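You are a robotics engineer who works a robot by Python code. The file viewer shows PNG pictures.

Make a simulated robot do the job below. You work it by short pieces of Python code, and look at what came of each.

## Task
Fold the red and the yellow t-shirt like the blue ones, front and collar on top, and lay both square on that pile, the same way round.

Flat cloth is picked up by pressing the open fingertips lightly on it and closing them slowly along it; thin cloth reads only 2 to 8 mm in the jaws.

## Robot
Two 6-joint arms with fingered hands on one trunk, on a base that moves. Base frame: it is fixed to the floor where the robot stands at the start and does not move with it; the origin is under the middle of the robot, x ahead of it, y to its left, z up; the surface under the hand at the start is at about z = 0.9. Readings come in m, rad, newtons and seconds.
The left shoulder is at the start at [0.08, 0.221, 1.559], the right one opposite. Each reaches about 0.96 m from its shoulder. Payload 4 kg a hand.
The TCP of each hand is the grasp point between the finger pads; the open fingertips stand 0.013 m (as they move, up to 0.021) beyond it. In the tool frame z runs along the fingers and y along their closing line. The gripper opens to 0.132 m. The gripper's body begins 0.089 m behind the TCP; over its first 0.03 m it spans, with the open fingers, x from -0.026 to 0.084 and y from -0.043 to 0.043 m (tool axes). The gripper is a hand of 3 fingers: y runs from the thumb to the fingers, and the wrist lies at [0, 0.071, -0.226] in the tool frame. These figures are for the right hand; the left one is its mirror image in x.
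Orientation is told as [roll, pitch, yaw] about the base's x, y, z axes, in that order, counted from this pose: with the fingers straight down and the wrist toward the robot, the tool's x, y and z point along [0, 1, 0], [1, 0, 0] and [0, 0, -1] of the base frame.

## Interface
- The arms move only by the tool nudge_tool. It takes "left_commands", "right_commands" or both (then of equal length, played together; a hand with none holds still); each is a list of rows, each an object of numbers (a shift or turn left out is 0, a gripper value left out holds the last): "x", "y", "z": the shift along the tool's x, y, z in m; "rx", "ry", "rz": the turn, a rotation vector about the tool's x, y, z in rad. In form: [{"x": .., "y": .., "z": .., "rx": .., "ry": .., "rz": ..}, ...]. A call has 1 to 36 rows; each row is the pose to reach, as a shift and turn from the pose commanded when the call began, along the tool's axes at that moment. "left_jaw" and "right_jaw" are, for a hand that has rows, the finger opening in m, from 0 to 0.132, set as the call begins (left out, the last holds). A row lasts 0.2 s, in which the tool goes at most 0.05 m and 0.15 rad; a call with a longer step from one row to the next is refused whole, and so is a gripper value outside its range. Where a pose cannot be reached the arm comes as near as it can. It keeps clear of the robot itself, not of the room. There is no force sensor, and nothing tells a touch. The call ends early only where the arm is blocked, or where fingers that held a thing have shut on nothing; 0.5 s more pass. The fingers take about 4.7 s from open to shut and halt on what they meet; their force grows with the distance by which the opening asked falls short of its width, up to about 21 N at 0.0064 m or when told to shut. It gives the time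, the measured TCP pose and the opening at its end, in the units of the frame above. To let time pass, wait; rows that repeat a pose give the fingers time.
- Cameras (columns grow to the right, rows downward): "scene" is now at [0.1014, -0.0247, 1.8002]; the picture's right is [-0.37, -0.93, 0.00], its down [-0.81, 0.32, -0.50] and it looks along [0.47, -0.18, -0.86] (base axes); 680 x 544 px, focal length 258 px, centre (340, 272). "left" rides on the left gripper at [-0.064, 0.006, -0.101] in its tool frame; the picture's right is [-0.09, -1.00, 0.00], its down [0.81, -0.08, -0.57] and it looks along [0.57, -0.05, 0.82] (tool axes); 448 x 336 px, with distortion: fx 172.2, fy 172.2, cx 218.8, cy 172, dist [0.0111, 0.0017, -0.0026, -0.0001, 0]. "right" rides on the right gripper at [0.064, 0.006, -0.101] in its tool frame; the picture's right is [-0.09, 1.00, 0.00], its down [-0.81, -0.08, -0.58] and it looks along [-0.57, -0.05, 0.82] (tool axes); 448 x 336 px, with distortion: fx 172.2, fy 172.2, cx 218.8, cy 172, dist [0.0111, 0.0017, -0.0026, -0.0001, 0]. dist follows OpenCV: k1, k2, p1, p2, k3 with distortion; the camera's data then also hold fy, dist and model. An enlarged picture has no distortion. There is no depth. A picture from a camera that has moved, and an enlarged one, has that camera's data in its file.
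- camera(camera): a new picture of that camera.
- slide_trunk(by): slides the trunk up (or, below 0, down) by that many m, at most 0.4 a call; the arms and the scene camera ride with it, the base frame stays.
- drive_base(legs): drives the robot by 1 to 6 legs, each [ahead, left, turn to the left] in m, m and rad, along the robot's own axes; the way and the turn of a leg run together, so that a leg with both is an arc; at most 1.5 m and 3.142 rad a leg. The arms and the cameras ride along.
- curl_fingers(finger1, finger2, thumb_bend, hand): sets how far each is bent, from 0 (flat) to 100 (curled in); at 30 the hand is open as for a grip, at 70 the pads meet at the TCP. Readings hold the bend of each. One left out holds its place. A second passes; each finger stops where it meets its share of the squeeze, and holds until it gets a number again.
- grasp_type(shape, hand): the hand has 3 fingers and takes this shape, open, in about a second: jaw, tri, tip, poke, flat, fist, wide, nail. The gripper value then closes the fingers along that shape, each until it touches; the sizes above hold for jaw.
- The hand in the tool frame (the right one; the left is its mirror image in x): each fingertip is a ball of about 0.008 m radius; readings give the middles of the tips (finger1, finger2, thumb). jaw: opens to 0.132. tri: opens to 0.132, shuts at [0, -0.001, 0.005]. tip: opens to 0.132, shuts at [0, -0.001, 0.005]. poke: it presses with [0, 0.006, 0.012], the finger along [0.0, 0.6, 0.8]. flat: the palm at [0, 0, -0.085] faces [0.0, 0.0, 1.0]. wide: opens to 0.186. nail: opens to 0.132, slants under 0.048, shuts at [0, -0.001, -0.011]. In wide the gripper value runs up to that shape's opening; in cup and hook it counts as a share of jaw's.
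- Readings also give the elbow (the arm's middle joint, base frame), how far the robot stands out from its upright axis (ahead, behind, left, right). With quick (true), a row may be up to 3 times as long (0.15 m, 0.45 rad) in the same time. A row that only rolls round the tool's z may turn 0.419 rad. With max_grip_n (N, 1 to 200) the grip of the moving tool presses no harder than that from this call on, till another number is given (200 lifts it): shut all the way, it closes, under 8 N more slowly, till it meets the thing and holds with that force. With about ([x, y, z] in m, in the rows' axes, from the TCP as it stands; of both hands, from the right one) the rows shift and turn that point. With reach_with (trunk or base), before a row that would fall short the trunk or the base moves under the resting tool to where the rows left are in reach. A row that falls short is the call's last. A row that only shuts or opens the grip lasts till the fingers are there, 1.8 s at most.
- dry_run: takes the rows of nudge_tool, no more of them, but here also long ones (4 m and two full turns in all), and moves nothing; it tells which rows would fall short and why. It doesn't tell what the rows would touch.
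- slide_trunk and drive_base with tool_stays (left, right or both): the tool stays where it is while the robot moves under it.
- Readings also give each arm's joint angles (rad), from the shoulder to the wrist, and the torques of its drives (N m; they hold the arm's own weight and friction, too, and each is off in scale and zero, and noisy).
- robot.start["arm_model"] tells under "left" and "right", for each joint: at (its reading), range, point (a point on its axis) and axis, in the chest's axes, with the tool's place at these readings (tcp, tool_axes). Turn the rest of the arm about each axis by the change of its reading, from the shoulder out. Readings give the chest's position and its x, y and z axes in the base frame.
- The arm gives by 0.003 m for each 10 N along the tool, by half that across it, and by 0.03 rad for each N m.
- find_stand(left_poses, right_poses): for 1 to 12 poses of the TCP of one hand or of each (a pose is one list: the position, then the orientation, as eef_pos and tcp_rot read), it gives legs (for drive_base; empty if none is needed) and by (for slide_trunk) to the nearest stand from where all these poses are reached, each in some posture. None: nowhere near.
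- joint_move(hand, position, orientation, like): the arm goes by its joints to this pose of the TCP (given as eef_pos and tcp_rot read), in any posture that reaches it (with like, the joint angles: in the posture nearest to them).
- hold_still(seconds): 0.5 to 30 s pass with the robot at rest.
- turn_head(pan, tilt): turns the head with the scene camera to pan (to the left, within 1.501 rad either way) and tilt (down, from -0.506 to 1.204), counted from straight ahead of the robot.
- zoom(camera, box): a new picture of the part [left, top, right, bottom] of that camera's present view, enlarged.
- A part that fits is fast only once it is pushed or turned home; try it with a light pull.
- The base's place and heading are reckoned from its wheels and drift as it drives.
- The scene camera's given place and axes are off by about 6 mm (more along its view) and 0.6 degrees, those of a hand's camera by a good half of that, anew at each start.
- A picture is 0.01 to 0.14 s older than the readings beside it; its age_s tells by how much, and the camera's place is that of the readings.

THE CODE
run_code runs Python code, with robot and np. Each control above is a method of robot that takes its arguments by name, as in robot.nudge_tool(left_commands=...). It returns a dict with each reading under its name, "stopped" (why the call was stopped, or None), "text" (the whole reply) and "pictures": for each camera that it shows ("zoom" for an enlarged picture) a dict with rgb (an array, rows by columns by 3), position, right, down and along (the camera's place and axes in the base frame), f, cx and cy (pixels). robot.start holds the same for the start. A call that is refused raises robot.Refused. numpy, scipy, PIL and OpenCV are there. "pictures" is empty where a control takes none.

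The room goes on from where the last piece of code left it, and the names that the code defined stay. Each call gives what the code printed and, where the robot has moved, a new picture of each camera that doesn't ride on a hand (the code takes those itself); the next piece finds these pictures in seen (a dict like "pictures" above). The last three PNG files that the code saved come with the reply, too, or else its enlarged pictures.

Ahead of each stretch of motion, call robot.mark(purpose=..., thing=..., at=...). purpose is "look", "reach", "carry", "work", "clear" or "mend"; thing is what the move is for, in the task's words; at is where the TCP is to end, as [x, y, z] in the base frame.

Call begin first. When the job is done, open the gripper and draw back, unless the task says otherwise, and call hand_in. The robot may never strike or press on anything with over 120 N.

Request:
begin()

```text
The code runs in /workdir/runs/start0.
t: 0.0
left_eef_pos: [0.5691, 0.3987, 0.942]
left_tcp_rot: [0.0, 0.0, 0.0]
left_width: 0.132
left_shape: jaw
left_bend: [30.0, 30.0, 30.0]
left_fingertips: [[-0.0112, 0.0747, 0.0052], [0.0121, 0.0742, 0.005], [-0.0003, -0.0747, 0.0044]]
left_joint angles: [0.309, 0.656, 0.0, 0.686, -0.216, -2.004, -0.333]
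left_joint torques: [0.17, 18.36, 0.49, 5.87, -0.19, -0.29, -0.03]
left_elbow: [0.327, 0.299, 1.285]
right_eef_pos: [0.6004, -0.2206, 0.9428]
right_tcp_rot: [0.0, 0.0, 0.0]
right_width: 0.132
right_shape: jaw
right_bend: [30.0, 30.0, 30.0]
right_fingertips: [[0.012, 0.0737, 0.0049], [-0.0116, 0.0732, 0.0049], [-0.0004, -0.0748, 0.0041]]
right_joint angles: [0.0, 0.677, 0.0, 0.651, 0.0, -2.023, 0.0]
right_joint torques: [-1.45, 20.97, -0.84, 5.96, 0.34, -0.54, 0.09]
right_elbow: [0.344, -0.221, 1.29]
trunk travel left (down, up): [-0.811, 0.029]
robot x, y, heading: [0.0008, 0.0017, 0.0]
stands out: [0.73, 0.29, 0.45, 0.29]
chest position: [0.0054, 0.0008, 1.5584]
chest axes: [[1.0, 0.0, -0.0035], [0.0, 1.0, -0.0005], [0.0035, 0.0005, 1.0]]
head pan, tilt: [-0.374, 1.042]
at 0 s; pictures: scene
```

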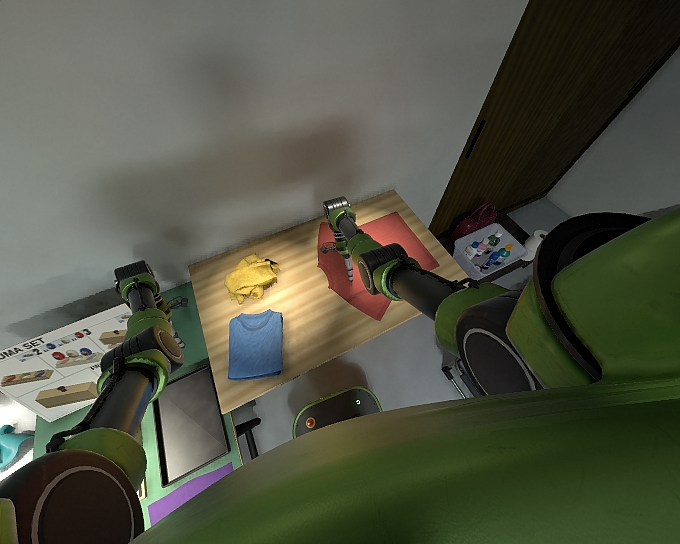

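```python
from PIL import Image
import json
print({k:v for k,v in robot.start.items() if k not in ('pictures','text')})
r=robot.zoom(camera='scene',box=[180,170,480,420])
Image.fromarray(r['pictures']['zoom']['rgb']).save('z.png')
print({k:v for k,v in r['pictures']['zoom'].items() if k!='rgb'}, r['pictures']['zoom']['rgb'].shape)
for c in ('left','right'):
    r=robot.camera(camera=c)
    Image.fromarray(r['pictures'][c]['rgb']).save(c+'.png')
    print({k:v for k,v in r['pictures'][c].items() if k!='rgb'})
```

```text
{'stopped': None, 't': 0.0, 'left_eef_pos': [0.5691, 0.3987, 0.942], 'left_tcp_rot': [0.0, 0.0, 0.0], 'left_width': 0.132, 'left_shape': 'jaw', 'left_bend': [30.0, 30.0, 30.0], 'left_fingertips': [[-0.0112, 0.0747, 0.0052], [0.0121, 0.0742, 0.005], [-0.0003, -0.0747, 0.0044]], 'left_joint angles': [0.309, 0.656, 0.0, 0.686, -0.216, -2.004, -0.333], 'left_joint torques': [0.17, 18.36, 0.49, 5.87, -0.19, -0.29, -0.03], 'left_elbow': [0.327, 0.299, 1.285], 'right_eef_pos': [0.6004, -0.2206, 0.9428], 'right_tcp_rot': [0.0, 0.0, 0.0], 'right_width': 0.132, 'right_shape': 'jaw', 'right_bend': [30.0, 30.0, 30.0], 'right_fingertips': [[0.012, 0.0737, 0.0049], [-0.0116, 0.0732, 0.0049], [-0.0004, -0.0748, 0.0041]], 'right_joint angles': [0.0, 0.677, 0.0, 0.651, 0.0, -2.023, 0.0], 'right_joint torques': [-1.45, 20.97, -0.84, 5.96, 0.34, -0.54, 0.09], 'right_elbow': [0.344, -0.221, 1.29], 'trunk travel left (down, up)': [-0.811, 0.029], 'robot x, y, heading': [0.0008, 0.0017, 0.0], 'stands out': [0.73, 0.29, 0.45, 0.29], 'chest position': [0.0054, 0.0008, 1.5584], 'chest axes': [[1.0, 0.0, -0.0035], [0.0, 1.0, -0.0005], [0.0035, 0.0005, 1.0]], 'head pan, tilt': [-0.374, 1.042], 'arm_model': {'left': {'at': [0.30875, 0.65589, 0.0, 0.68644, -0.21677, -2.00416, -0.33283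], 'range': [[-1.8675, 1.8675], [-1.15192, 2.16421], [0.0, 0.0], [0.03491, 2.56563], [-2.86234, 2.86234], [-2.00713, 2.00713], [-3.00197, 3.00197]], 'point': [[0.0742, 0.22, 0.1041], [0.0746, 0.2201, 0.0005], [0.1402, 0.241, -0.0884], [0.3221, 0.2988, -0.2726], [0.4157, 0.3287, -0.334], [0.6317, 0.3975, -0.3859], [0.587, 0.3976, -0.4398]], 'axis': [[-0.0035, -0.0005, 1.0], [0.3039, -0.9527, 0.0006], [0.0, 0.0, 0.0], [0.3039, -0.9527, 0.0006], [-0.9288, -0.2961, 0.223], [0.2511, -0.9451, -0.2091], [0.6375, -0.0011, 0.7704]], 'slides': [False, False, False, False, False, False, False], 'tcp': [0.5625, 0.3978, -0.612], 'tool_axes': [[0.0006, 1.0, 0.0009], [1.0, -0.0006, 0.0068], [0.0068, 0.0009, -1.0]]}, 'right': {'at': [0.00052, 0.67649, 0.0, 0.65083, 0.0, -2.02284, -0.00035], 'range': [[-1.8675, 1.8675], [-1.15192, 2.16421], [0.0, 0.0], [0.03491, 2.56563], [-2.86234, 2.86234], [-2.00713, 2.00713], [-3.00197, 3.00197]], 'point': [[0.0742, -0.2216, 0.1039], [0.0746, -0.2216, 0.0003], [0.1453, -0.2216, -0.0872], [0.3399, -0.2216, -0.2674], [0.4372, -0.2216, -0.3303], [0.6631, -0.2217, -0.3855], [0.6184, -0.2217, -0.4394]], 'axis': [[0.0035, 0.0005, -1.0], [-0.0006, -1.0, -0.0005], [0.0, 0.0, 0.0], [-0.0006, -1.0, -0.0005], [0.9714, -0.0004, -0.2376], [-0.0006, -1.0, -0.0005], [-0.638, 0.0008, -0.77]], 'slides': [False, False, False, False, False, False, False], 'tcp': [0.5938, -0.2215, -0.6116], 'tool_axes': [[0.0003, 1.0, 0.0008], [1.0, -0.0003, 0.0062], [0.0062, 0.0008, -1.0]]}}}
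{'position': array([ 0.1014, -0.0247,  1.8002]), 'right': array([-0.3654, -0.9309,  0.0017]), 'down': array([-0.8055,  0.3153, -0.5017]), 'along': array([ 0.4665, -0.1847, -0.865 ]), 'f': 560.5, 'cx': 361.8, 'cy': 222.0, 'age_s': 0.024} (544, 680, 3)
{'position': array([0.5753, 0.3341, 1.0438]), 'right': array([-9.958e-01, -9.230e-02, -9.000e-04]), 'down': array([-0.0759,  0.8145,  0.5752]), 'along': array([-0.0524,  0.5729, -0.8179]), 'f': 172.2, 'cx': 218.8, 'cy': 172.0, 'fy': 172.2, 'dist': array([ 0.0111,  0.0017, -0.0026, -0.0001,  0.    ]), 'model': 'radial', 'age_s': 0.045}
{'position': array([ 0.6057, -0.1573,  1.0433]), 'right': array([ 9.957e-01, -9.280e-02,  1.000e-04]), 'down': array([-0.0759, -0.8147,  0.5748]), 'along': array([-0.0533, -0.5724, -0.8182]), 'f': 172.2, 'cx': 218.8, 'cy': 172.0, 'fy': 172.2, 'dist': array([ 0.0111,  0.0017, -0.0026, -0.0001,  0.    ]), 'model': 'radial', 'age_s': 0.019}
at 0 s; pictures: z.png, left.png, right.png
```

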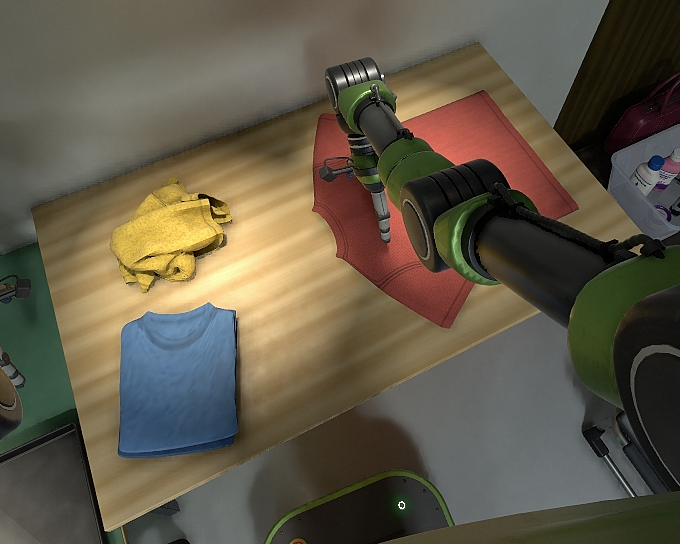

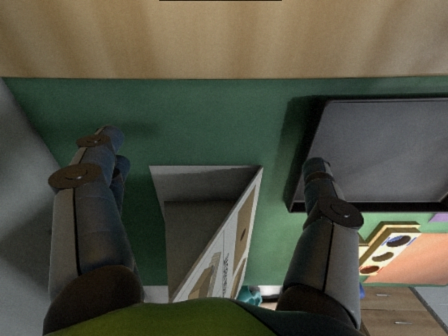

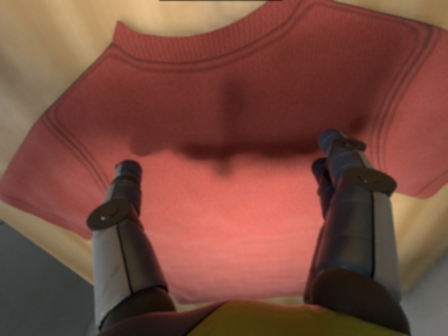

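```python
import cv2
from scipy.spatial.transform import Rotation as Rot
np.set_printoptions(precision=4,suppress=True)
def ray(p,u,v):
    fx=p['f'];fy=p.get('fy',fx)
    if 'dist' in p and p['dist'] is not None:
        K=np.array([[fx,0,p['cx']],[0,fy,p['cy']],[0,0,1.]])
        x,y=cv2.undistortPoints(np.array([[[u,v]]],float),K,np.array(p['dist'],float))[0,0]
    else:
        x=(u-p['cx'])/fx;y=(v-p['cy'])/fy
    d=np.array(p['along'])+x*np.array(p['right'])+y*np.array(p['down'])
    return np.array(p['position']),d/np.linalg.norm(d)
def onz(p,u,v,z):
    o,d=ray(p,u,v);return o+d*(z-o[2])/d[2]
def proj(p,P):
    P=np.asarray(P,float);d=P-np.array(p['position'])
    Z=d@np.array(p['along']);x=d@np.array(p['right'])/Z;y=d@np.array(p['down'])/Z
    if 'dist' in p and p['dist'] is not None:
        k1,k2,p1,p2,k3=p['dist'];r2=x*x+y*y;g=1+k1*r2+k2*r2*r2+k3*r2**3
        x,y=x*g+2*p1*x*y+p2*(r2+2*x*x),y*g+p1*(r2+2*y*y)+2*p2*x*y
    u=p['cx']+p['f']*x;v=p['cy']+p.get('fy',p['f'])*y
    u=np.where(Z>0.01,u,-1e4)
    return np.stack([u,v],-1)
def tri(*obs):
    A=np.zeros((3,3));b=np.zeros(3)
    rs=[ray(*o) for o in obs]
    for o,d in rs:
        M=np.eye(3)-np.outer(d,d);A+=M;b+=M@o
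    P=np.linalg.solve(A,b)
    return P,[float(np.linalg.norm(np.cross(P-o,d))) for o,d in rs]
def ortho(p,z,xr,yr,ppm=1000,grid=0.1,name=None):
    # image up=+x, image right=-y
    H=int((xr[1]-xr[0])*ppm);W=int((yr[1]-yr[0])*ppm)
    X=xr[1]-(np.arange(H)+.5)/ppm;Y=yr[1]-(np.arange(W)+.5)/ppm
    P=np.stack(list(np.meshgrid(X,Y,indexing='ij'))+[np.full((H,W),z)],-1)
    uv=proj(p,P).astype(np.float32)
    im=cv2.remap(np.ascontiguousarray(p['rgb']),uv[...,0],uv[...,1],cv2.INTER_CUBIC)
    if grid:
        ov=im.copy()
        for x in np.arange(np.ceil(xr[0]/grid)*grid,xr[1],grid):
            r=int((xr[1]-x)*ppm);cv2.line(ov,(0,r),(W,r),(255,255,255),1);cv2.putText(im,'%.2f'%x,(2,r-2),0,0.4,(0,255,255),1);cv2.putText(ov,'%.2f'%x,(2,r-2),0,0.4,(0,255,255),1)
        for y in np.arange(np.ceil(yr[0]/grid)*grid,yr[1],grid):
            c=int((yr[1]-y)*ppm);cv2.line(ov,(c,0),(c,H),(255,255,255),1);cv2.putText(im,'%.2f'%y,(c+2,12),0,0.4,(0,255,255),1);cv2.putText(ov,'%.2f'%y,(c+2,12),0,0.4,(0,255,255),1)
        im=cv2.addWeighted(im,0.75,ov,0.25,0)
    if name: Image.fromarray(im).save(name)
    return im
Z0=robot.zoom(camera='scene',box=[180,170,480,420])['pictures']['zoom']
R0=robot.camera(camera='right')['pictures']['right']
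L0=robot.camera(camera='left')['pictures']['left']
print(tri((Z0,337,255),(R0,118,21)))
print(tri((Z0,445,328),(R0,0,200)))
print(tri((Z0,393,295),(R0,44,117)))
Za=robot.zoom(camera='scene',box=[205,240,315,400])['pictures']['zoom']
Image.fromarray(Za['rgb']).save('za.png')
Zb=robot.zoom(camera='scene',box=[300,190,460,330])['pictures']['zoom']
Image.fromarray(Zb['rgb']).save('zb.png')
```

```text
(array([ 0.542 , -0.144 ,  0.8988]), [0.006875675034999162, 0.006875675034999107])
(array([ 0.346 , -0.2733,  0.8988]), [0.001363680551086975, 0.001363680551086904])
(array([ 0.4373, -0.2058,  0.8817]), [0.01162162915433584, 0.011621629154335799])
at 0 s; pictures: za.png, zb.png
```

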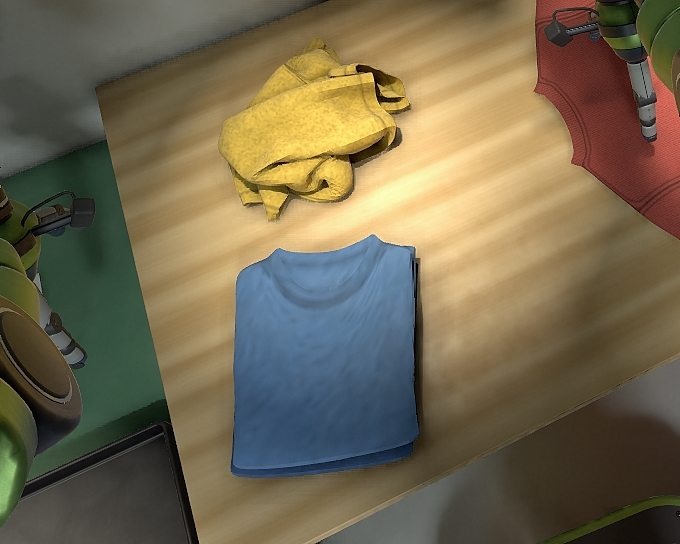

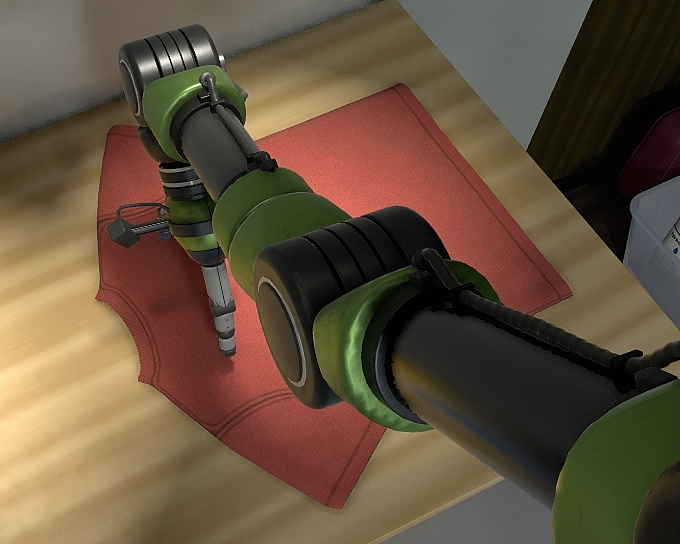

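```python
ortho(Z0,0.9,(0.2,1.0),(-0.8,0.45),ppm=1000,name='o.png')
ortho(R0,0.9,(0.25,0.95),(-0.75,-0.05),ppm=1200,name='o2.png')
Zc=robot.zoom(camera='scene',box=[215,240,295,310])['pictures']['zoom']
Image.fromarray(Zc['rgb']).save('zc.png')
for uv in [(32,208),(478,42),(106,530)]:
    print(onz(Z0,*uv,0.9))
```

```text
[0.8414 0.3499 0.9   ]
[ 0.9324 -0.6375  0.9   ]
[0.2517 0.3013 0.9   ]
at 0 s; pictures: o.png, o2.png, zc.png
```

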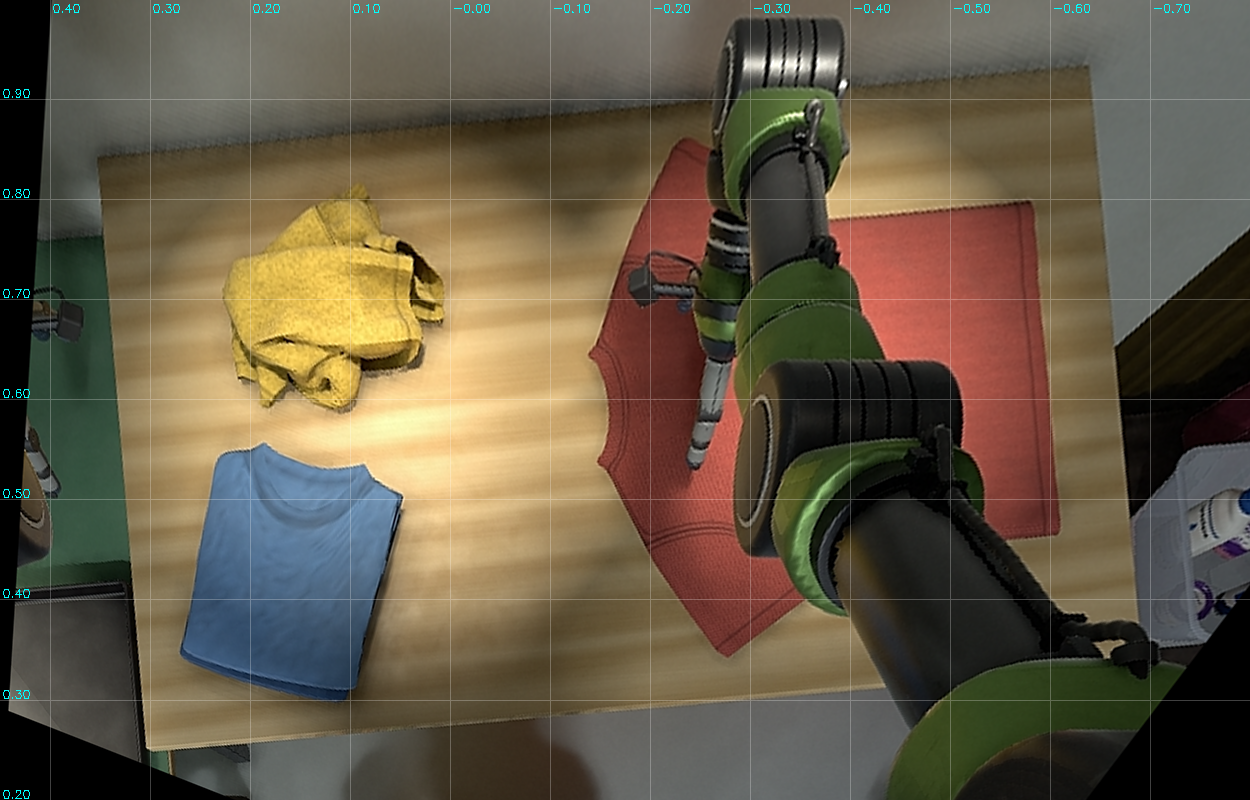

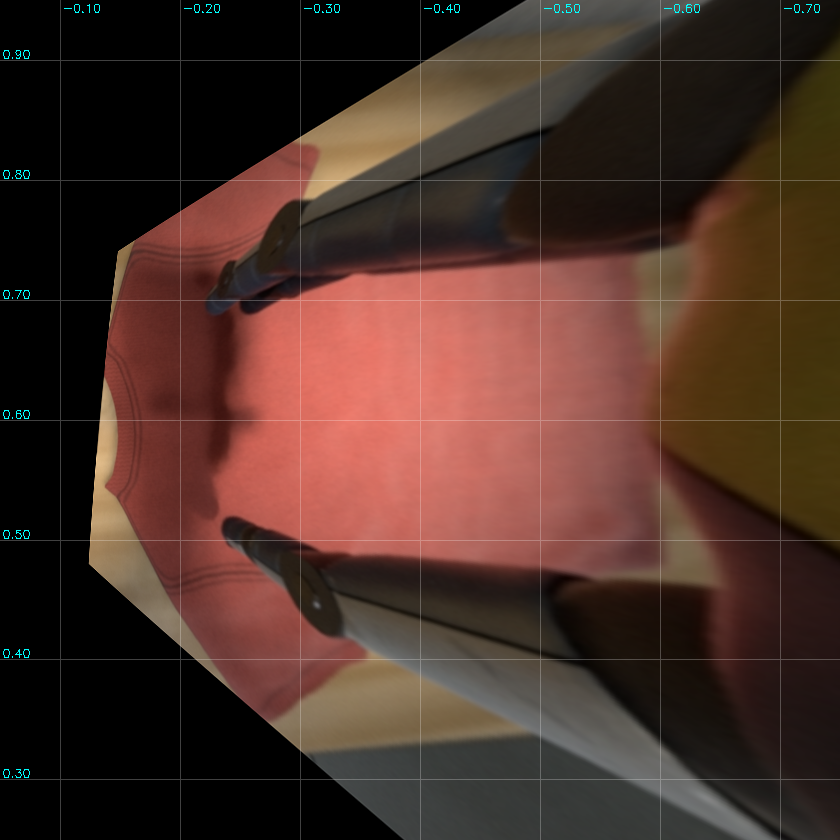

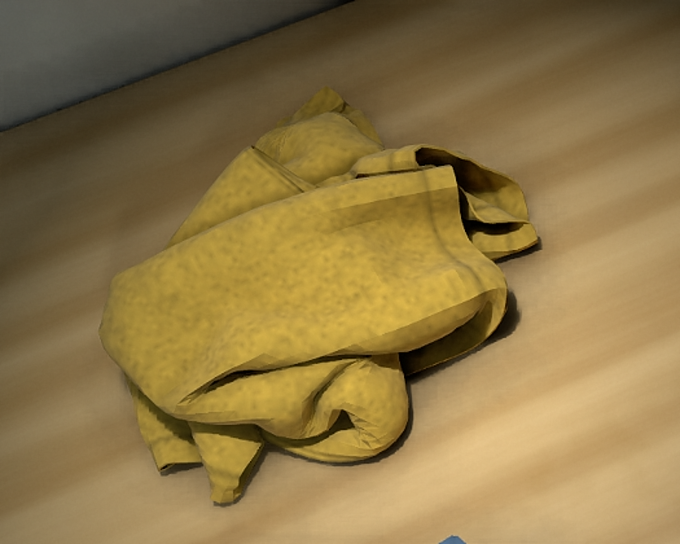

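```python
Zd=robot.zoom(camera='scene',box=[200,300,520,480])['pictures']['zoom']
g=lambda im,ga:(255*(im/255.)**ga).astype(np.uint8)
Image.fromarray(g(Zd['rgb'],0.6)).save('zd.png')
Ze=robot.zoom(camera='scene',box=[410,320,510,410])['pictures']['zoom']
Image.fromarray(g(Ze['rgb'],0.6)).save('ze.png')
Zf=robot.zoom(camera='scene',box=[215,300,300,390])['pictures']['zoom']
Image.fromarray(g(Zf['rgb'],0.8)).save('zf.png')
S0=robot.start['pictures']['scene']
for uv in [(293,430),(382,410),(360,388),(300,408),(445,368),(468,397),(248,425),(255,455)]:
    print(uv,onz(S0,*uv,0.0),onz(S0,*uv,0.3))
print([m for m in dir(robot) if not m.startswith('_')])
```

```text
(293, 430) [ 0.1614  0.2493 -0.    ] [0.1514 0.2036 0.3   ]
(382, 410) [ 0.0623 -0.2908  0.    ] [ 0.0688 -0.2465  0.3   ]
(360, 388) [ 0.2258 -0.2145  0.    ] [ 0.2051 -0.1829  0.3   ]
(300, 408) [0.2575 0.1765 0.    ] [0.2315 0.143  0.3   ]
(445, 368) [ 0.1312 -0.7895  0.    ] [ 0.1262 -0.6621  0.3   ]
(468, 397) [-0.0708 -0.828   0.    ] [-0.0421 -0.6942  0.3   ]
(248, 425) [0.2849 0.4936 0.    ] [0.2543 0.4073 0.3   ]
(255, 455) [0.1233 0.4857 0.    ] [0.1196 0.4006 0.3   ]
['Refused', 'start']
at 0 s; pictures: zd.png, ze.png, zf.png
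```

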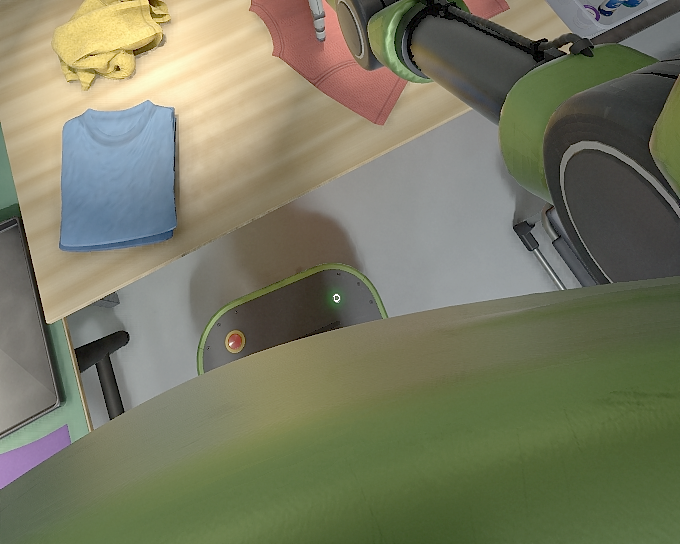

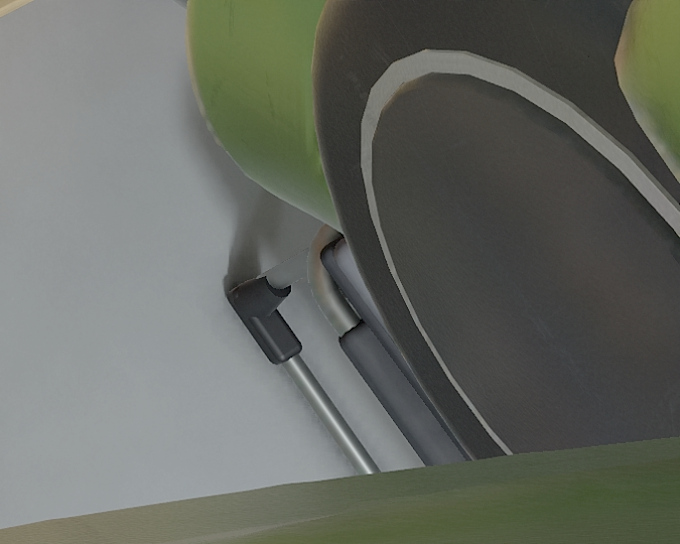

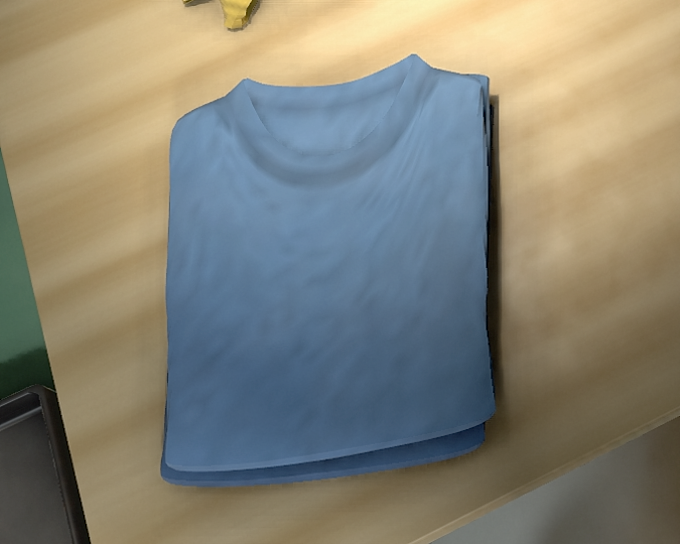

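```python
from scipy.optimize import least_squares
AM=robot.start['arm_model']
RB=np.array([[0,1,0],[1,0,0],[0,0,-1.]]).T
def Rrpy(r): return Rot.from_euler('xyz',r).as_matrix()@RB
def rpy_of(R): return Rot.from_matrix(R@RB.T).as_euler('xyz')
def rotm(a,t):
    a=a/np.linalg.norm(a);K=np.array([[0,-a[2],a[1]],[a[2],0,-a[0]],[-a[1],a[0],0]])
    return np.eye(3)+np.sin(t)*K+(1-np.cos(t))*K@K
IDX=[0,1,3,4,5,6]
def fk(h,q):
    m=AM[h];R=np.eye(3);t=np.zeros(3);pts=[]
    for k,i in enumerate(IDX):
        p=np.array(m['point'][i]);Ri=rotm(np.array(m['axis'][i]),q[k]-m['at'][i])
        pts.append(R@p+t)
        t=R@(p-Ri@p)+t;R=R@Ri
    return R@np.array(m['tcp'])+t,R@np.array(m['tool_axes']).T,np.array(pts)
def lims(h):
    r=np.array(AM[h]['range'])[IDX];return r[:,0],r[:,1]
def chest(stand):
    x,y,th,z=stand
    R=rotm(np.array([0,0,1.]),th)@np.array(robot.start['chest axes']).T
    return np.array([x,y,z])+R@np.array([0.0046,-0.001,0]),R
def ik(h,P,R,stand,q0=None):
    c,Rc=chest(stand);Pl=Rc.T@(np.array(P)-c)-np.array([-0.001,0,-0.0025]);Rl=Rc.T@R
    lo,hi=lims(h)
    if q0 is None:q0=np.array(AM[h]['at'])[IDX]
    def f(q):
        p,r,_=fk(h,q);return np.r_[p-Pl,0.2*Rot.from_matrix(r@Rl.T).as_rotvec()]
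    s=least_squares(f,np.clip(q0,lo+1e-4,hi-1e-4),bounds=(lo,hi),xtol=1e-6,ftol=1e-8,max_nfev=60)
    e=f(s.x);pts=fk(h,s.x)[2]@Rc.T+c
    return s.x,np.linalg.norm(e),min((s.x-lo).min(),(hi-s.x).min()),pts
def RT(yaw,tilt=0,tdir=0):
    # yaw deg about z; then fingers lean by tilt deg so that they point toward azimuth tdir
    R=rotm(np.array([0,0,1.]),np.radians(yaw))@RB
    a=np.radians(tdir);ax=np.array([np.sin(a),-np.cos(a),0])
    return rotm(ax,np.radians(tilt))@R
print(RT(0,20,0)[:,2])
st=(0.0008,0.0017,0,1.5584)
for h in ('left','right'):
    print(ik(h,robot.start[h+'_eef_pos'],RB,st)[:3])
import time
t=time.time()
for st in [(0,0,0,1.56),(0,0,0,1.4)]:
  print(st)
  for x in (0.3,0.4,0.5,0.6,0.7,0.8):
    row=[]
    for yaw in (0,-45,-90,-135,-165,45,90,135):
        q0=np.array([0,0.7,0.7,0,-1.2,np.radians(yaw)])
        best=min((ik('right',[x,-0.2,0.915],RT(yaw),st,q0*np.array([1,1,1,1,1,s])) for s in (1,-1)),key=lambda a:a[1])
        row.append('%5.2f'%best[2] if best[1]<0.002 else ' --- ')
    print(x,row)
print(time.time()-t)
print(ik('right',[0.5,-0.2,0.915],RT(-90),st))
```

```text
[ 0.342   0.     -0.9397]
(array([ 0.3072,  0.6848,  0.6341, -0.2139, -1.985 , -0.3257]), np.float64(9.473210532912533e-14), np.float64(0.022165620761848803))
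(array([-0.0005,  0.7065,  0.5966,  0.0003, -2.0013,  0.0005]), np.float64(1.56494229591417e-08), np.float64(0.005789271328080048))
(0, 0, 0, 1.56)
0.3 [' --- ', ' --- ', ' 0.34', ' 0.56', ' 0.20', ' --- ', ' 0.22', ' 0.58']
0.4 [' --- ', ' --- ', ' 0.35', ' 0.74', ' 0.18', ' --- ', ' 0.26', ' 0.76']
0.5 [' --- ', ' 0.01', ' 0.39', ' 0.85', ' 0.18', ' --- ', ' 0.33', ' 0.81']
0.6 [' --- ', ' 0.23', ' 0.50', ' 0.88', ' 0.20', ' 0.22', ' 0.41', ' 0.90']
0.7 [' --- ', ' --- ', ' --- ', ' 0.55', ' 0.27', ' --- ', ' --- ', ' 0.50']
0.8 [' --- ', ' --- ', ' --- ', ' --- ', ' --- ', ' --- ', ' --- ', ' --- ']
(0, 0, 0, 1.4)
0.3 [' --- ', ' --- ', ' --- ', ' 0.10', ' 0.06', ' --- ', ' --- ', ' 0.12']
0.4 [' --- ', ' --- ', ' 0.00', ' 0.30', ' 0.09', ' --- ', ' --- ', ' 0.32']
0.5 [' --- ', ' --- ', ' 0.04', ' 0.48', ' 0.09', ' --- ', ' --- ', ' 0.42']
0.6 [' --- ', ' --- ', ' 0.14', ' 0.55', ' 0.10', ' --- ', ' 0.09', ' 0.51']
0.7 [' --- ', ' 0.11', ' 0.31', ' 0.69', ' 0.13', ' 0.14', ' 0.28', ' 0.65']
0.8 [' --- ', ' --- ', ' --- ', ' 0.29', ' 0.20', ' --- ', ' --- ', ' 0.18']
3.5436863899230957
(array([ 0.1134,  0.1608,  1.8371,  0.7636, -1.9644,  1.7751]), np.float64(6.052267501029269e-09), np.float64(0.042703489614219325), array([[ 0.0792, -0.2225,  1.5037],
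       [ 0.0792, -0.2226,  1.4001],
       [ 0.1761, -0.2336,  1.0361],
       [ 0.2907, -0.2466,  1.0468],
       [ 0.501 , -0.2706,  1.1432],
       [ 0.501 , -0.2257,  1.0895]]))
at 0 s; pictures: none, as the robot has not moved
```

```python
from scipy.interpolate import PchipInterpolator, CubicSpline
from scipy.spatial.transform import Slerp
HS=('left','right')
last=dict(robot.start)
cmd={}
def sync(r=None,hands=HS):
    r=r or last
    for h in hands: cmd[h]=(np.array(r[h+'_eef_pos']),Rrpy(r[h+'_tcp_rot']))
sync()
def stand_now():
    x,y,th=last['robot x, y, heading'];return (x,y,th,last['chest position'][2])
def qnow(h): return np.array(last[h+'_joint angles'])[IDX]
ori={'left':np.array([0,0,0.]),'right':np.array([0,0,0.])}   # yaw, lean x, lean y (deg)
def RO(o):
    return RT(o[0],np.hypot(o[1],o[2]),np.degrees(np.arctan2(o[2],o[1])))
def lean(t,az): return [t*np.cos(np.radians(az)),t*np.sin(np.radians(az))]
def W(p,yaw,t=0,az=0): return np.r_[p,yaw,lean(t,az)]
def cur(h): return np.r_[cmd[h][0],ori[h]]
def plan(wps,v=0.04,w=0.13,ramp=2.0,nmin=1):
    # wps: {hand:[6-vectors]}, equal counts; smooth path from the present pose
    A={h:np.array([cur(h)]+[np.array(x,float) for x in l]) for h,l in wps.items()}
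    n=len(next(iter(A.values())))
    d=np.zeros(n-1)
    for a in A.values():
        df=np.diff(a,axis=0)
        d=np.maximum(d,np.maximum(np.linalg.norm(df[:,:3],axis=1)/v,np.radians(np.linalg.norm(df[:,3:],axis=1))/w))
    s=np.r_[0,np.cumsum(np.maximum(d,1e-3))]
    F={h:PchipInterpolator(s,a) for h,a in A.items()}
    ss=np.linspace(0,s[-1],600);c=np.zeros(599)
    for f in F.values():
        df=np.diff(f(ss),axis=0)
        c=np.maximum(c,np.maximum(np.linalg.norm(df[:,:3],axis=1)/v,np.radians(np.linalg.norm(df[:,3:],axis=1))/w))
    C=np.r_[0,np.cumsum(c+1e-9)]
    N=max(int(np.ceil(C[-1]+ramp)),nmin)
    tt=np.arange(N)+.5;sp=np.minimum(1,np.minimum(tt,N-tt)/max(ramp,1e-6))
    u=np.interp(np.cumsum(sp)/sp.sum()*C[-1],C,ss)
    return {h:f(u) for h,f in F.items()}
def rows_of(h,path,base=None):
    P0,R0_=base or cmd[h];out=[]
    for a in path:
        d=R0_.T@(a[:3]-P0);rv=Rot.from_matrix(R0_.T@RO(a[3:])).as_rotvec()
        out.append(dict(zip(('x','y','z','rx','ry','rz'),[round(float(x),5) for x in np.r_[d,rv]])))
    return out
def check(paths,stand=None,q0=None,verbose=True):
    stand=stand or stand_now();res={}
    for h,p in paths.items():
        q=qnow(h) if q0 is None else q0[h];L=[]
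        for a in p:
            q,e,m,pts=ik(h,a[:3],RO(a[3:]),stand,q);L.append((q,e,m,pts))
        res[h]=L
        if verbose: print(h,'n',len(p),'maxerr %.4f'%max(l[1] for l in L),'at',int(np.argmax([l[1] for l in L])),'min margin %.2f'%min(l[2] for l in L),'q end',L[-1][0].round(2),'elbow zmin %.2f'%min(l[3][2][2] for l in L))
    return res
def dry(paths):
    kw={h+'_commands':rows_of(h,p[:36]) for h,p in paths.items()}
    r=robot.dry_run(**kw);print(r['text']);return r
def show(r=None):
    r=r or last
    for h in HS:
        P=np.array(r[h+'_eef_pos']);dR=Rot.from_matrix(Rrpy(r[h+'_tcp_rot'])@cmd[h][1].T).as_rotvec()
        print(h,P,'err',(P-cmd[h][0]).round(4),dR.round(3),'w',r[h+'_width'],'q',r[h+'_joint angles'],'tq',r[h+'_joint torques'])
    print('t',r['t'],'stopped',r['stopped'],'base',r['robot x, y, heading'],'chest',r['chest position'])
def run(paths,jaw=None,quiet=False,**kw):
    global last
    n=len(next(iter(paths.values())))
    for i in range(0,n,36):
        k={h+'_commands':rows_of(h,p[i:i+36]) for h,p in paths.items()}
        if jaw is not None and i==0:
            for h in paths:
                j=jaw.get(h) if isinstance(jaw,dict) else jaw
                if j is not None:k[h+'_jaw']=j
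        r=robot.nudge_tool(**k,**kw);last=r
        for h,p in paths.items():
            a=p[i:i+36][-1];cmd[h]=(a[:3].copy(),RO(a[3:]));ori[h]=a[3:].copy()
        if r['stopped']:
            print('STOPPED',r['text']);break
    if not quiet: show()
    return r
# red shirt key points from the scene zoom
kp={n:onz(Zb,*uv,0.902) for n,uv in dict(neckF=(95,297),neckN=(138,379),shN=(219,438),slA=(337,509),hemN=(573,294),hemF=(404,82),slAF=(109,125),shF=(97,222)).items()}
for n in kp: print(n,kp[n])
S1=(0.03,-0.31,np.radians(5),1.5584)
def rel(p,S):
    R=rotm(np.array([0,0,1.]),-S[2]);return R@(np.array(p)-np.array([S[0],S[1],0]))
pl=rel([0.36,-0.28,0.99],S1);pr=rel([0.475,-0.575,0.99],S1);print(pl,pr)
P=plan({'left':[W([0.53,0.30,1.0],-45,12,0),W([0.43,0.14,1.02],-105,5,0),W(pl,-165)],
        'right':[W([0.57,-0.24,0.98],-50,8,0),W([0.50,-0.27,0.99],-110),W(pr,-170)]})
res=check(P);dry(P)
```

```text
neckF [ 0.6445 -0.1384  0.902 ]
neckN [ 0.5377 -0.1474  0.902 ]
shN [ 0.449  -0.1986  0.902 ]
slA [ 0.3424 -0.274   0.902 ]
hemN [ 0.4646 -0.6084  0.902 ]
hemF [ 0.7959 -0.5825  0.902 ]
slAF [ 0.8614 -0.2298  0.902 ]
shF [ 0.7351 -0.1717  0.902 ]
[0.3314 0.0011 0.99  ] [ 0.4202 -0.3028  0.99  ]
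left n 26 maxerr 0.0157 at 3 min margin 0.00 q end [-0.91 -0.21  1.99 -0.64 -1.49 -2.01] elbow zmin 1.18
right n 26 maxerr 0.0196 at 4 min margin 0.00 q end [ 0.33 -0.25  2.02  0.35 -1.17  2.6 ] elbow zmin 1.18
left hand would fall short: row 2, 3, 4, 5, 6, 7, 8, 9, 10, 11, 12, 13, 14, 15, 16, 17, 18, 19, 20, 21, 22, 23, 24 (row 2: joint 5 at its end (1 is at the shoulder); short by 0.012 m and 0.087 rad; another posture of the arm reaches the last pose; with reach_with the robot looks for a place from which the rows are in reach)
right hand would fall short: row 2, 3, 4, 5, 6, 7, 8, 9, 10, 11, 12, 13, 14, 15, 16, 17, 18, 19, 20, 21 (row 2: joint 5 at its end (1 is at the shoulder); short by 0.008 m and 0.087 rad; another posture of the arm reaches the last pose; with reach_with the robot looks for a place from which the rows are in reach)
left fingertips at the last pose, as now bent (base frame): [[0.255, -0.007, 0.986], [0.261, -0.03, 0.986], [0.402, 0.02, 0.987]]
right fingertips at the last pose, as now bent (base frame): [[0.347, -0.328, 0.986], [0.343, -0.304, 0.986], [0.492, -0.29, 0.987]]
at 0 s; pictures: scene
```

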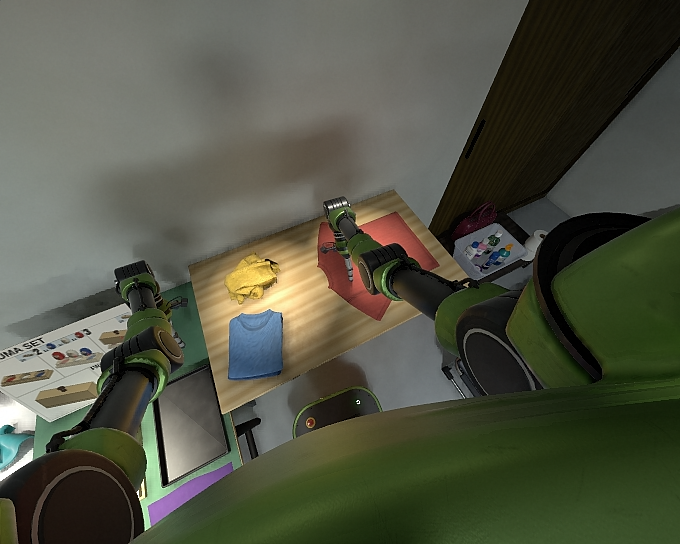

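```python
P=plan({'left':[W([0.575,0.375,0.975],-8,18,0),W([0.53,0.29,1.02],-60,30,0),W([0.43,0.14,1.03],-115,15,-20),W(pl,-165)],
        'right':[W([0.605,-0.225,0.975],-8,18,0),W([0.58,-0.24,1.0],-60,28,0),W([0.51,-0.27,1.0],-115,12,0),W(pr,-170)]})
res=check(P);dry(P)
print([round(l[2],2) for l in res['left']]);print([round(l[2],2) for l in res['right']])
```

```text
left n 28 maxerr 0.0043 at 1 min margin 0.00 q end [-0.91 -0.21  1.99 -0.64 -1.49 -2.01] elbow zmin 1.18
right n 28 maxerr 0.0100 at 1 min margin 0.00 q end [ 0.33 -0.25  2.02  0.35 -1.17  2.6 ] elbow zmin 1.18
left hand would fall short: row 2, 3, 4, 5, 6 (row 2: joint 5 at its end (1 is at the shoulder); short by 0.01 m and 0.087 rad; another posture of the arm reaches the last pose; with reach_with the robot looks for a place from which the rows are in reach)
right hand would fall short: row 1, 2, 3, 4, 5, 6, 7, 8, 9, 10, 11, 12, 13, 14, 15, 16 (row 1: joint 5 at its end (1 is at the shoulder); short by 0.003 m and 0.017 rad; another posture of the arm reaches the last pose; with reach_with the robot looks for a place from which the rows are in reach)
left fingertips at the last pose, as now bent (base frame): [[0.255, -0.007, 0.986], [0.261, -0.03, 0.986], [0.402, 0.02, 0.987]]
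right fingertips at the last pose, as now bent (base frame): [[0.347, -0.328, 0.986], [0.343, -0.304, 0.986], [0.492, -0.29, 0.987]]
[np.float64(0.0), np.float64(0.0), np.float64(0.0), np.float64(0.02), np.float64(0.05), np.float64(0.09), np.float64(0.13), np.float64(0.18), np.float64(0.23), np.float64(0.28), np.float64(0.32), np.float64(0.36), np.float64(0.38), np.float64(0.39), np.float64(0.4), np.float64(0.4), np.float64(0.4), np.float64(0.4), np.float64(0.41), np.float64(0.42), np.float64(0.43), np.float64(0.44), np.float64(0.46), np.float64(0.47), np.float64(0.49), np.float64(0.5), np.float64(0.52), np.float64(0.52)]
[np.float64(0.0), np.float64(0.0), np.float64(0.0), np.float64(0.0), np.float64(0.01), np.float64(0.04), np.float64(0.07), np.float64(0.11), np.float64(0.15), np.float64(0.19), np.float64(0.24), np.float64(0.29), np.float64(0.33), np.float64(0.35), np.float64(0.38), np.float64(0.41), np.float64(0.43), np.float64(0.47), np.float64(0.5), np.float64(0.55), np.float64(0.6), np.float64(0.64), np.float64(0.65), np.float64(0.62), np.float64(0.59), np.float64(0.54), np.float64(0.44), np.float64(0.4)]
at 0 s; pictures: scene
```

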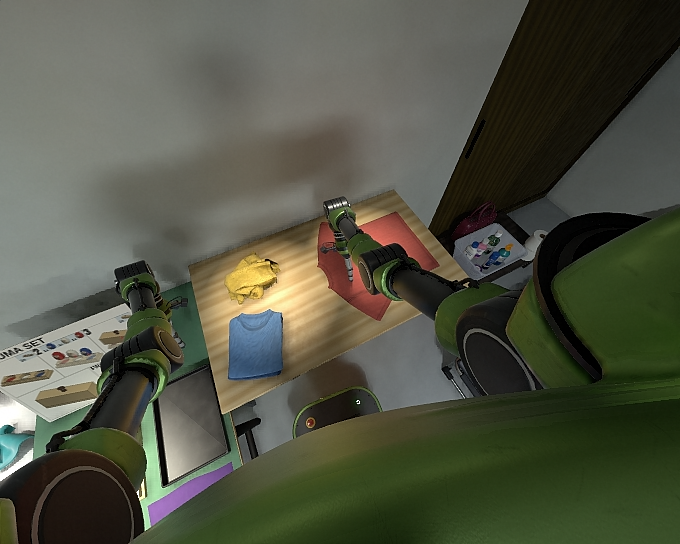

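```python
P=plan({'left':[W([0.61,0.385,0.965],-3,18,5),W([0.58,0.29,1.01],-55,33,0),W([0.45,0.14,1.03],-115,17,-20),W(pl,-165)],
        'right':[W([0.645,-0.222,0.965],-3,18,0),W([0.64,-0.24,0.99],-55,31,0),W([0.54,-0.27,1.0],-115,14,0),W(pr,-170)]},ramp=1.0)
res=check(P);dry(P)
print([round(float(l[2]),2) for l in res['left']]);print([round(float(l[2]),2) for l in res['right']])
```

```text
left n 28 maxerr 0.0000 at 24 min margin 0.02 q end [-0.91 -0.21  1.99 -0.64 -1.49 -2.01] elbow zmin 1.18
right n 28 maxerr 0.0000 at 20 min margin 0.01 q end [ 0.33 -0.25  2.02  0.35 -1.17  2.6 ] elbow zmin 1.18
every row is in reach
left fingertips at the last pose, as now bent (base frame): [[0.255, -0.007, 0.986], [0.261, -0.03, 0.986], [0.402, 0.02, 0.987]]
right fingertips at the last pose, as now bent (base frame): [[0.347, -0.328, 0.986], [0.343, -0.304, 0.986], [0.492, -0.29, 0.987]]
[0.02, 0.05, 0.09, 0.11, 0.14, 0.18, 0.22, 0.26, 0.3, 0.35, 0.38, 0.41, 0.42, 0.43, 0.44, 0.44, 0.44, 0.44, 0.45, 0.46, 0.47, 0.48, 0.48, 0.49, 0.5, 0.51, 0.52, 0.52]
[0.01, 0.04, 0.09, 0.11, 0.13, 0.16, 0.19, 0.23, 0.27, 0.31, 0.35, 0.38, 0.41, 0.42, 0.44, 0.46, 0.48, 0.51, 0.54, 0.58, 0.62, 0.66, 0.69, 0.66, 0.62, 0.59, 0.47, 0.4]
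at 0 s; pictures: scene
```

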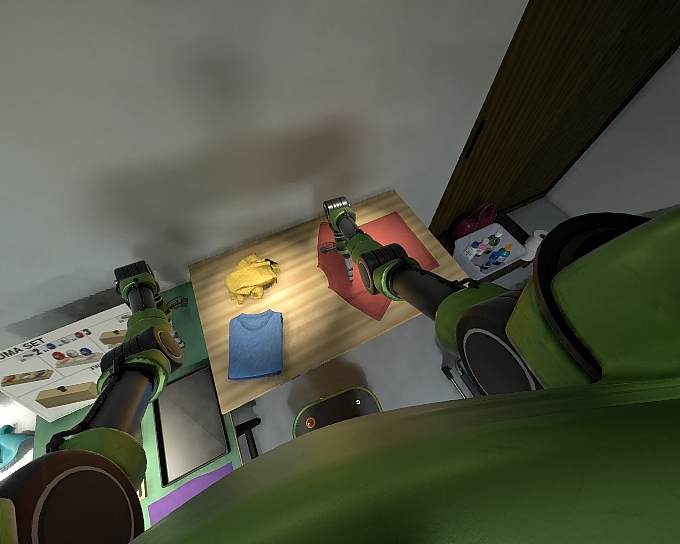

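```python
robot.mark(purpose='reach',thing='red t-shirt',at=[0.36,-0.28,0.99])
run(P,jaw=0.045)
print(last['left_fingertips'],last['right_fingertips'],last['left_bend'])
def drive(legs,**kw):
    global last
    th0=last['robot x, y, heading'][2]
    last=robot.drive_base(legs=legs,**kw)
    if not kw.get('tool_stays'):
        dth=np.degrees(last['robot x, y, heading'][2]-th0)
        for h in HS:
            l=rotm(np.array([0,0,1.]),np.radians(dth))[:2,:2]@ori[h][1:]
            ori[h]=np.r_[ori[h][0]+dth,l]
    sync();show()
if not last['stopped']:
    drive([[0.016,-0.311,np.radians(5)]])
    print(last['text'])
```

```text
left [0.3294 0.0004 0.991 ] err [-0.002  -0.0007  0.001 ] [ 0.002  0.001 -0.002] w 0.0446 q [-0.925, -0.216, 0.0, 1.993, -0.642, -1.491, -1.998] tq [0.31, 3.32, 1.15, 6.98, -0.57, 0.27, 0.05]
right [ 0.4177 -0.303   0.991 ] err [-0.0025 -0.0002  0.001 ] [-0.002 -0.    -0.002] w 0.0449 q [0.337, -0.26, 0.0, 2.032, 0.347, -1.161, 2.594] tq [-1.26, 4.97, -1.12, 7.68, 0.43, 0.66, 0.02]
t 7.0 stopped None base [0.0008, 0.0017, 0.0] chest [0.0016, -0.0006, 1.5585]
[[-0.0111, 0.0299, 0.0049], [0.0117, 0.0295, 0.0043], [-0.0004, -0.0307, 0.004]] [[0.0113, 0.0307, 0.0047], [-0.0121, 0.0297, 0.0044], [-0.0003, -0.0314, 0.0039]] [57.0, 57.0, 56.0]
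left [ 0.3575 -0.2848  0.9909] err [0. 0. 0.] [0. 0. 0.] w 0.0446 q [-0.925, -0.216, 0.0, 1.993, -0.642, -1.492, -1.998] tq [0.99, 3.58, 0.58, 6.56, -0.58, 0.39, 0.07]
right [ 0.4732 -0.5792  0.9906] err [0. 0. 0.] [0. 0. 0.] w 0.0449 q [0.337, -0.26, 0.0, 2.03, 0.347, -1.161, 2.592] tq [-1.42, 5.46, -1.05, 7.57, 0.5, 0.54, 0.02]
t 9.8 stopped None base [0.0288, -0.3146, 0.088] chest [0.0311, -0.3158, 1.5584]
t: 9.8
left_eef_pos: [0.3575, -0.2848, 0.9909]
left_tcp_rot: [-0.004, 0.0, -2.791]
left_width: 0.0446
left_shape: jaw
left_bend: [57.0, 57.0, 56.0]
left_fingertips: [[-0.0111, 0.0299, 0.0049], [0.0117, 0.0295, 0.0043], [-0.0004, -0.0307, 0.004]]
left_joint angles: [-0.925, -0.216, 0.0, 1.993, -0.642, -1.492, -1.998]
left_joint torques: [0.99, 3.58, 0.58, 6.56, -0.58, 0.39, 0.07]
left_elbow: [0.06, -0.054, 1.184]
right_eef_pos: [0.4732, -0.5792, 0.9906]
right_tcp_rot: [0.0, 0.0, -2.88]
right_width: 0.0449
right_shape: jaw
right_bend: [57.0, 57.0, 56.0]
right_fingertips: [[0.0113, 0.0307, 0.0047], [-0.0121, 0.0297, 0.0044], [-0.0003, -0.0314, 0.0039]]
right_joint angles: [0.337, -0.26, 0.0, 2.03, 0.347, -1.161, 2.592]
right_joint torques: [-1.42, 5.46, -1.05, 7.57, 0.5, 0.54, 0.02]
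right_elbow: [0.071, -0.512, 1.186]
trunk travel left (down, up): [-0.811, 0.029]
robot x, y, heading: [0.0288, -0.3146, 0.088]
stands out: [0.49, 0.29, 0.33, 0.4]
chest position: [0.0311, -0.3158, 1.5584]
chest axes: [[0.996, 0.0896, -0.001], [-0.0896, 0.996, 0.0015], [0.0011, -0.0014, 1.0]]
head pan, tilt: [-0.374, 1.042]
at 10 s; pictures: scene
```

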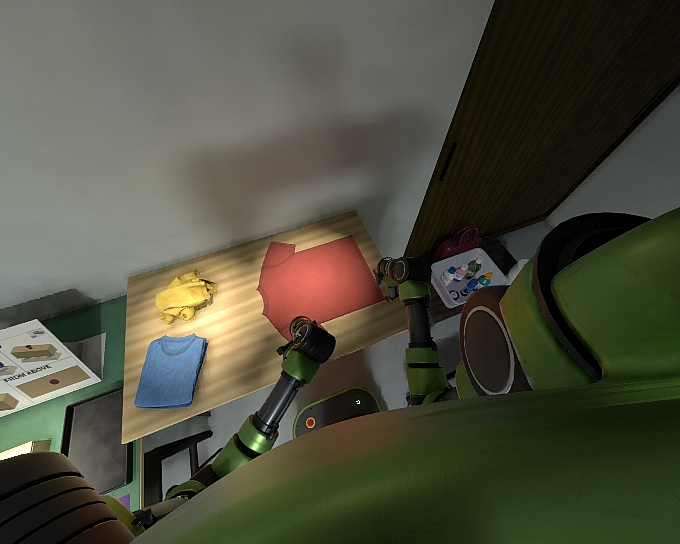

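```python
def cam(c,name=None):
    p=robot.camera(camera=c)['pictures'][c]
    if name: Image.fromarray(p['rgb']).save(name)
    return p
def zoom(c,box,name=None):
    p=robot.zoom(camera=c,box=[int(b) for b in box])['pictures']['zoom']
    if name: Image.fromarray(p['rgb']).save(name)
    return p
def zoom_at(c,P,size,name=None):
    p=cam(c);u,v=proj(p,P);H,Wd=p['rgb'].shape[:2]
    a=size/2;b=a*H/Wd
    u=np.clip(u,a,Wd-a);v=np.clip(v,b,H-b)
    return zoom(c,[u-a,v-b,u+a,v+b],name)
def hands(name='h.png',s=1.5):
    L=cam('left');R=cam('right')
    Image.fromarray(cv2.resize(np.hstack([L['rgb'],R['rgb']]),None,fx=s,fy=s,interpolation=cv2.INTER_CUBIC)).save(name)
    return L,R
Z1=zoom_at('scene',[0.6,-0.38,0.9],170)
ortho(Z1,0.902,(0.27,0.95),(-0.72,-0.04),ppm=1400,name='o.png')
L1,R1=hands()
a=ortho(L1,0.902,(0.25,0.65),(-0.5,-0.1),ppm=1600,grid=0.05);b=ortho(R1,0.902,(0.3,0.7),(-0.75,-0.35),ppm=1600,grid=0.05)
Image.fromarray(np.hstack([a,b])).save('o2.png')
```

```text
at 10 s; pictures: o.png, h.png, o2.png
```

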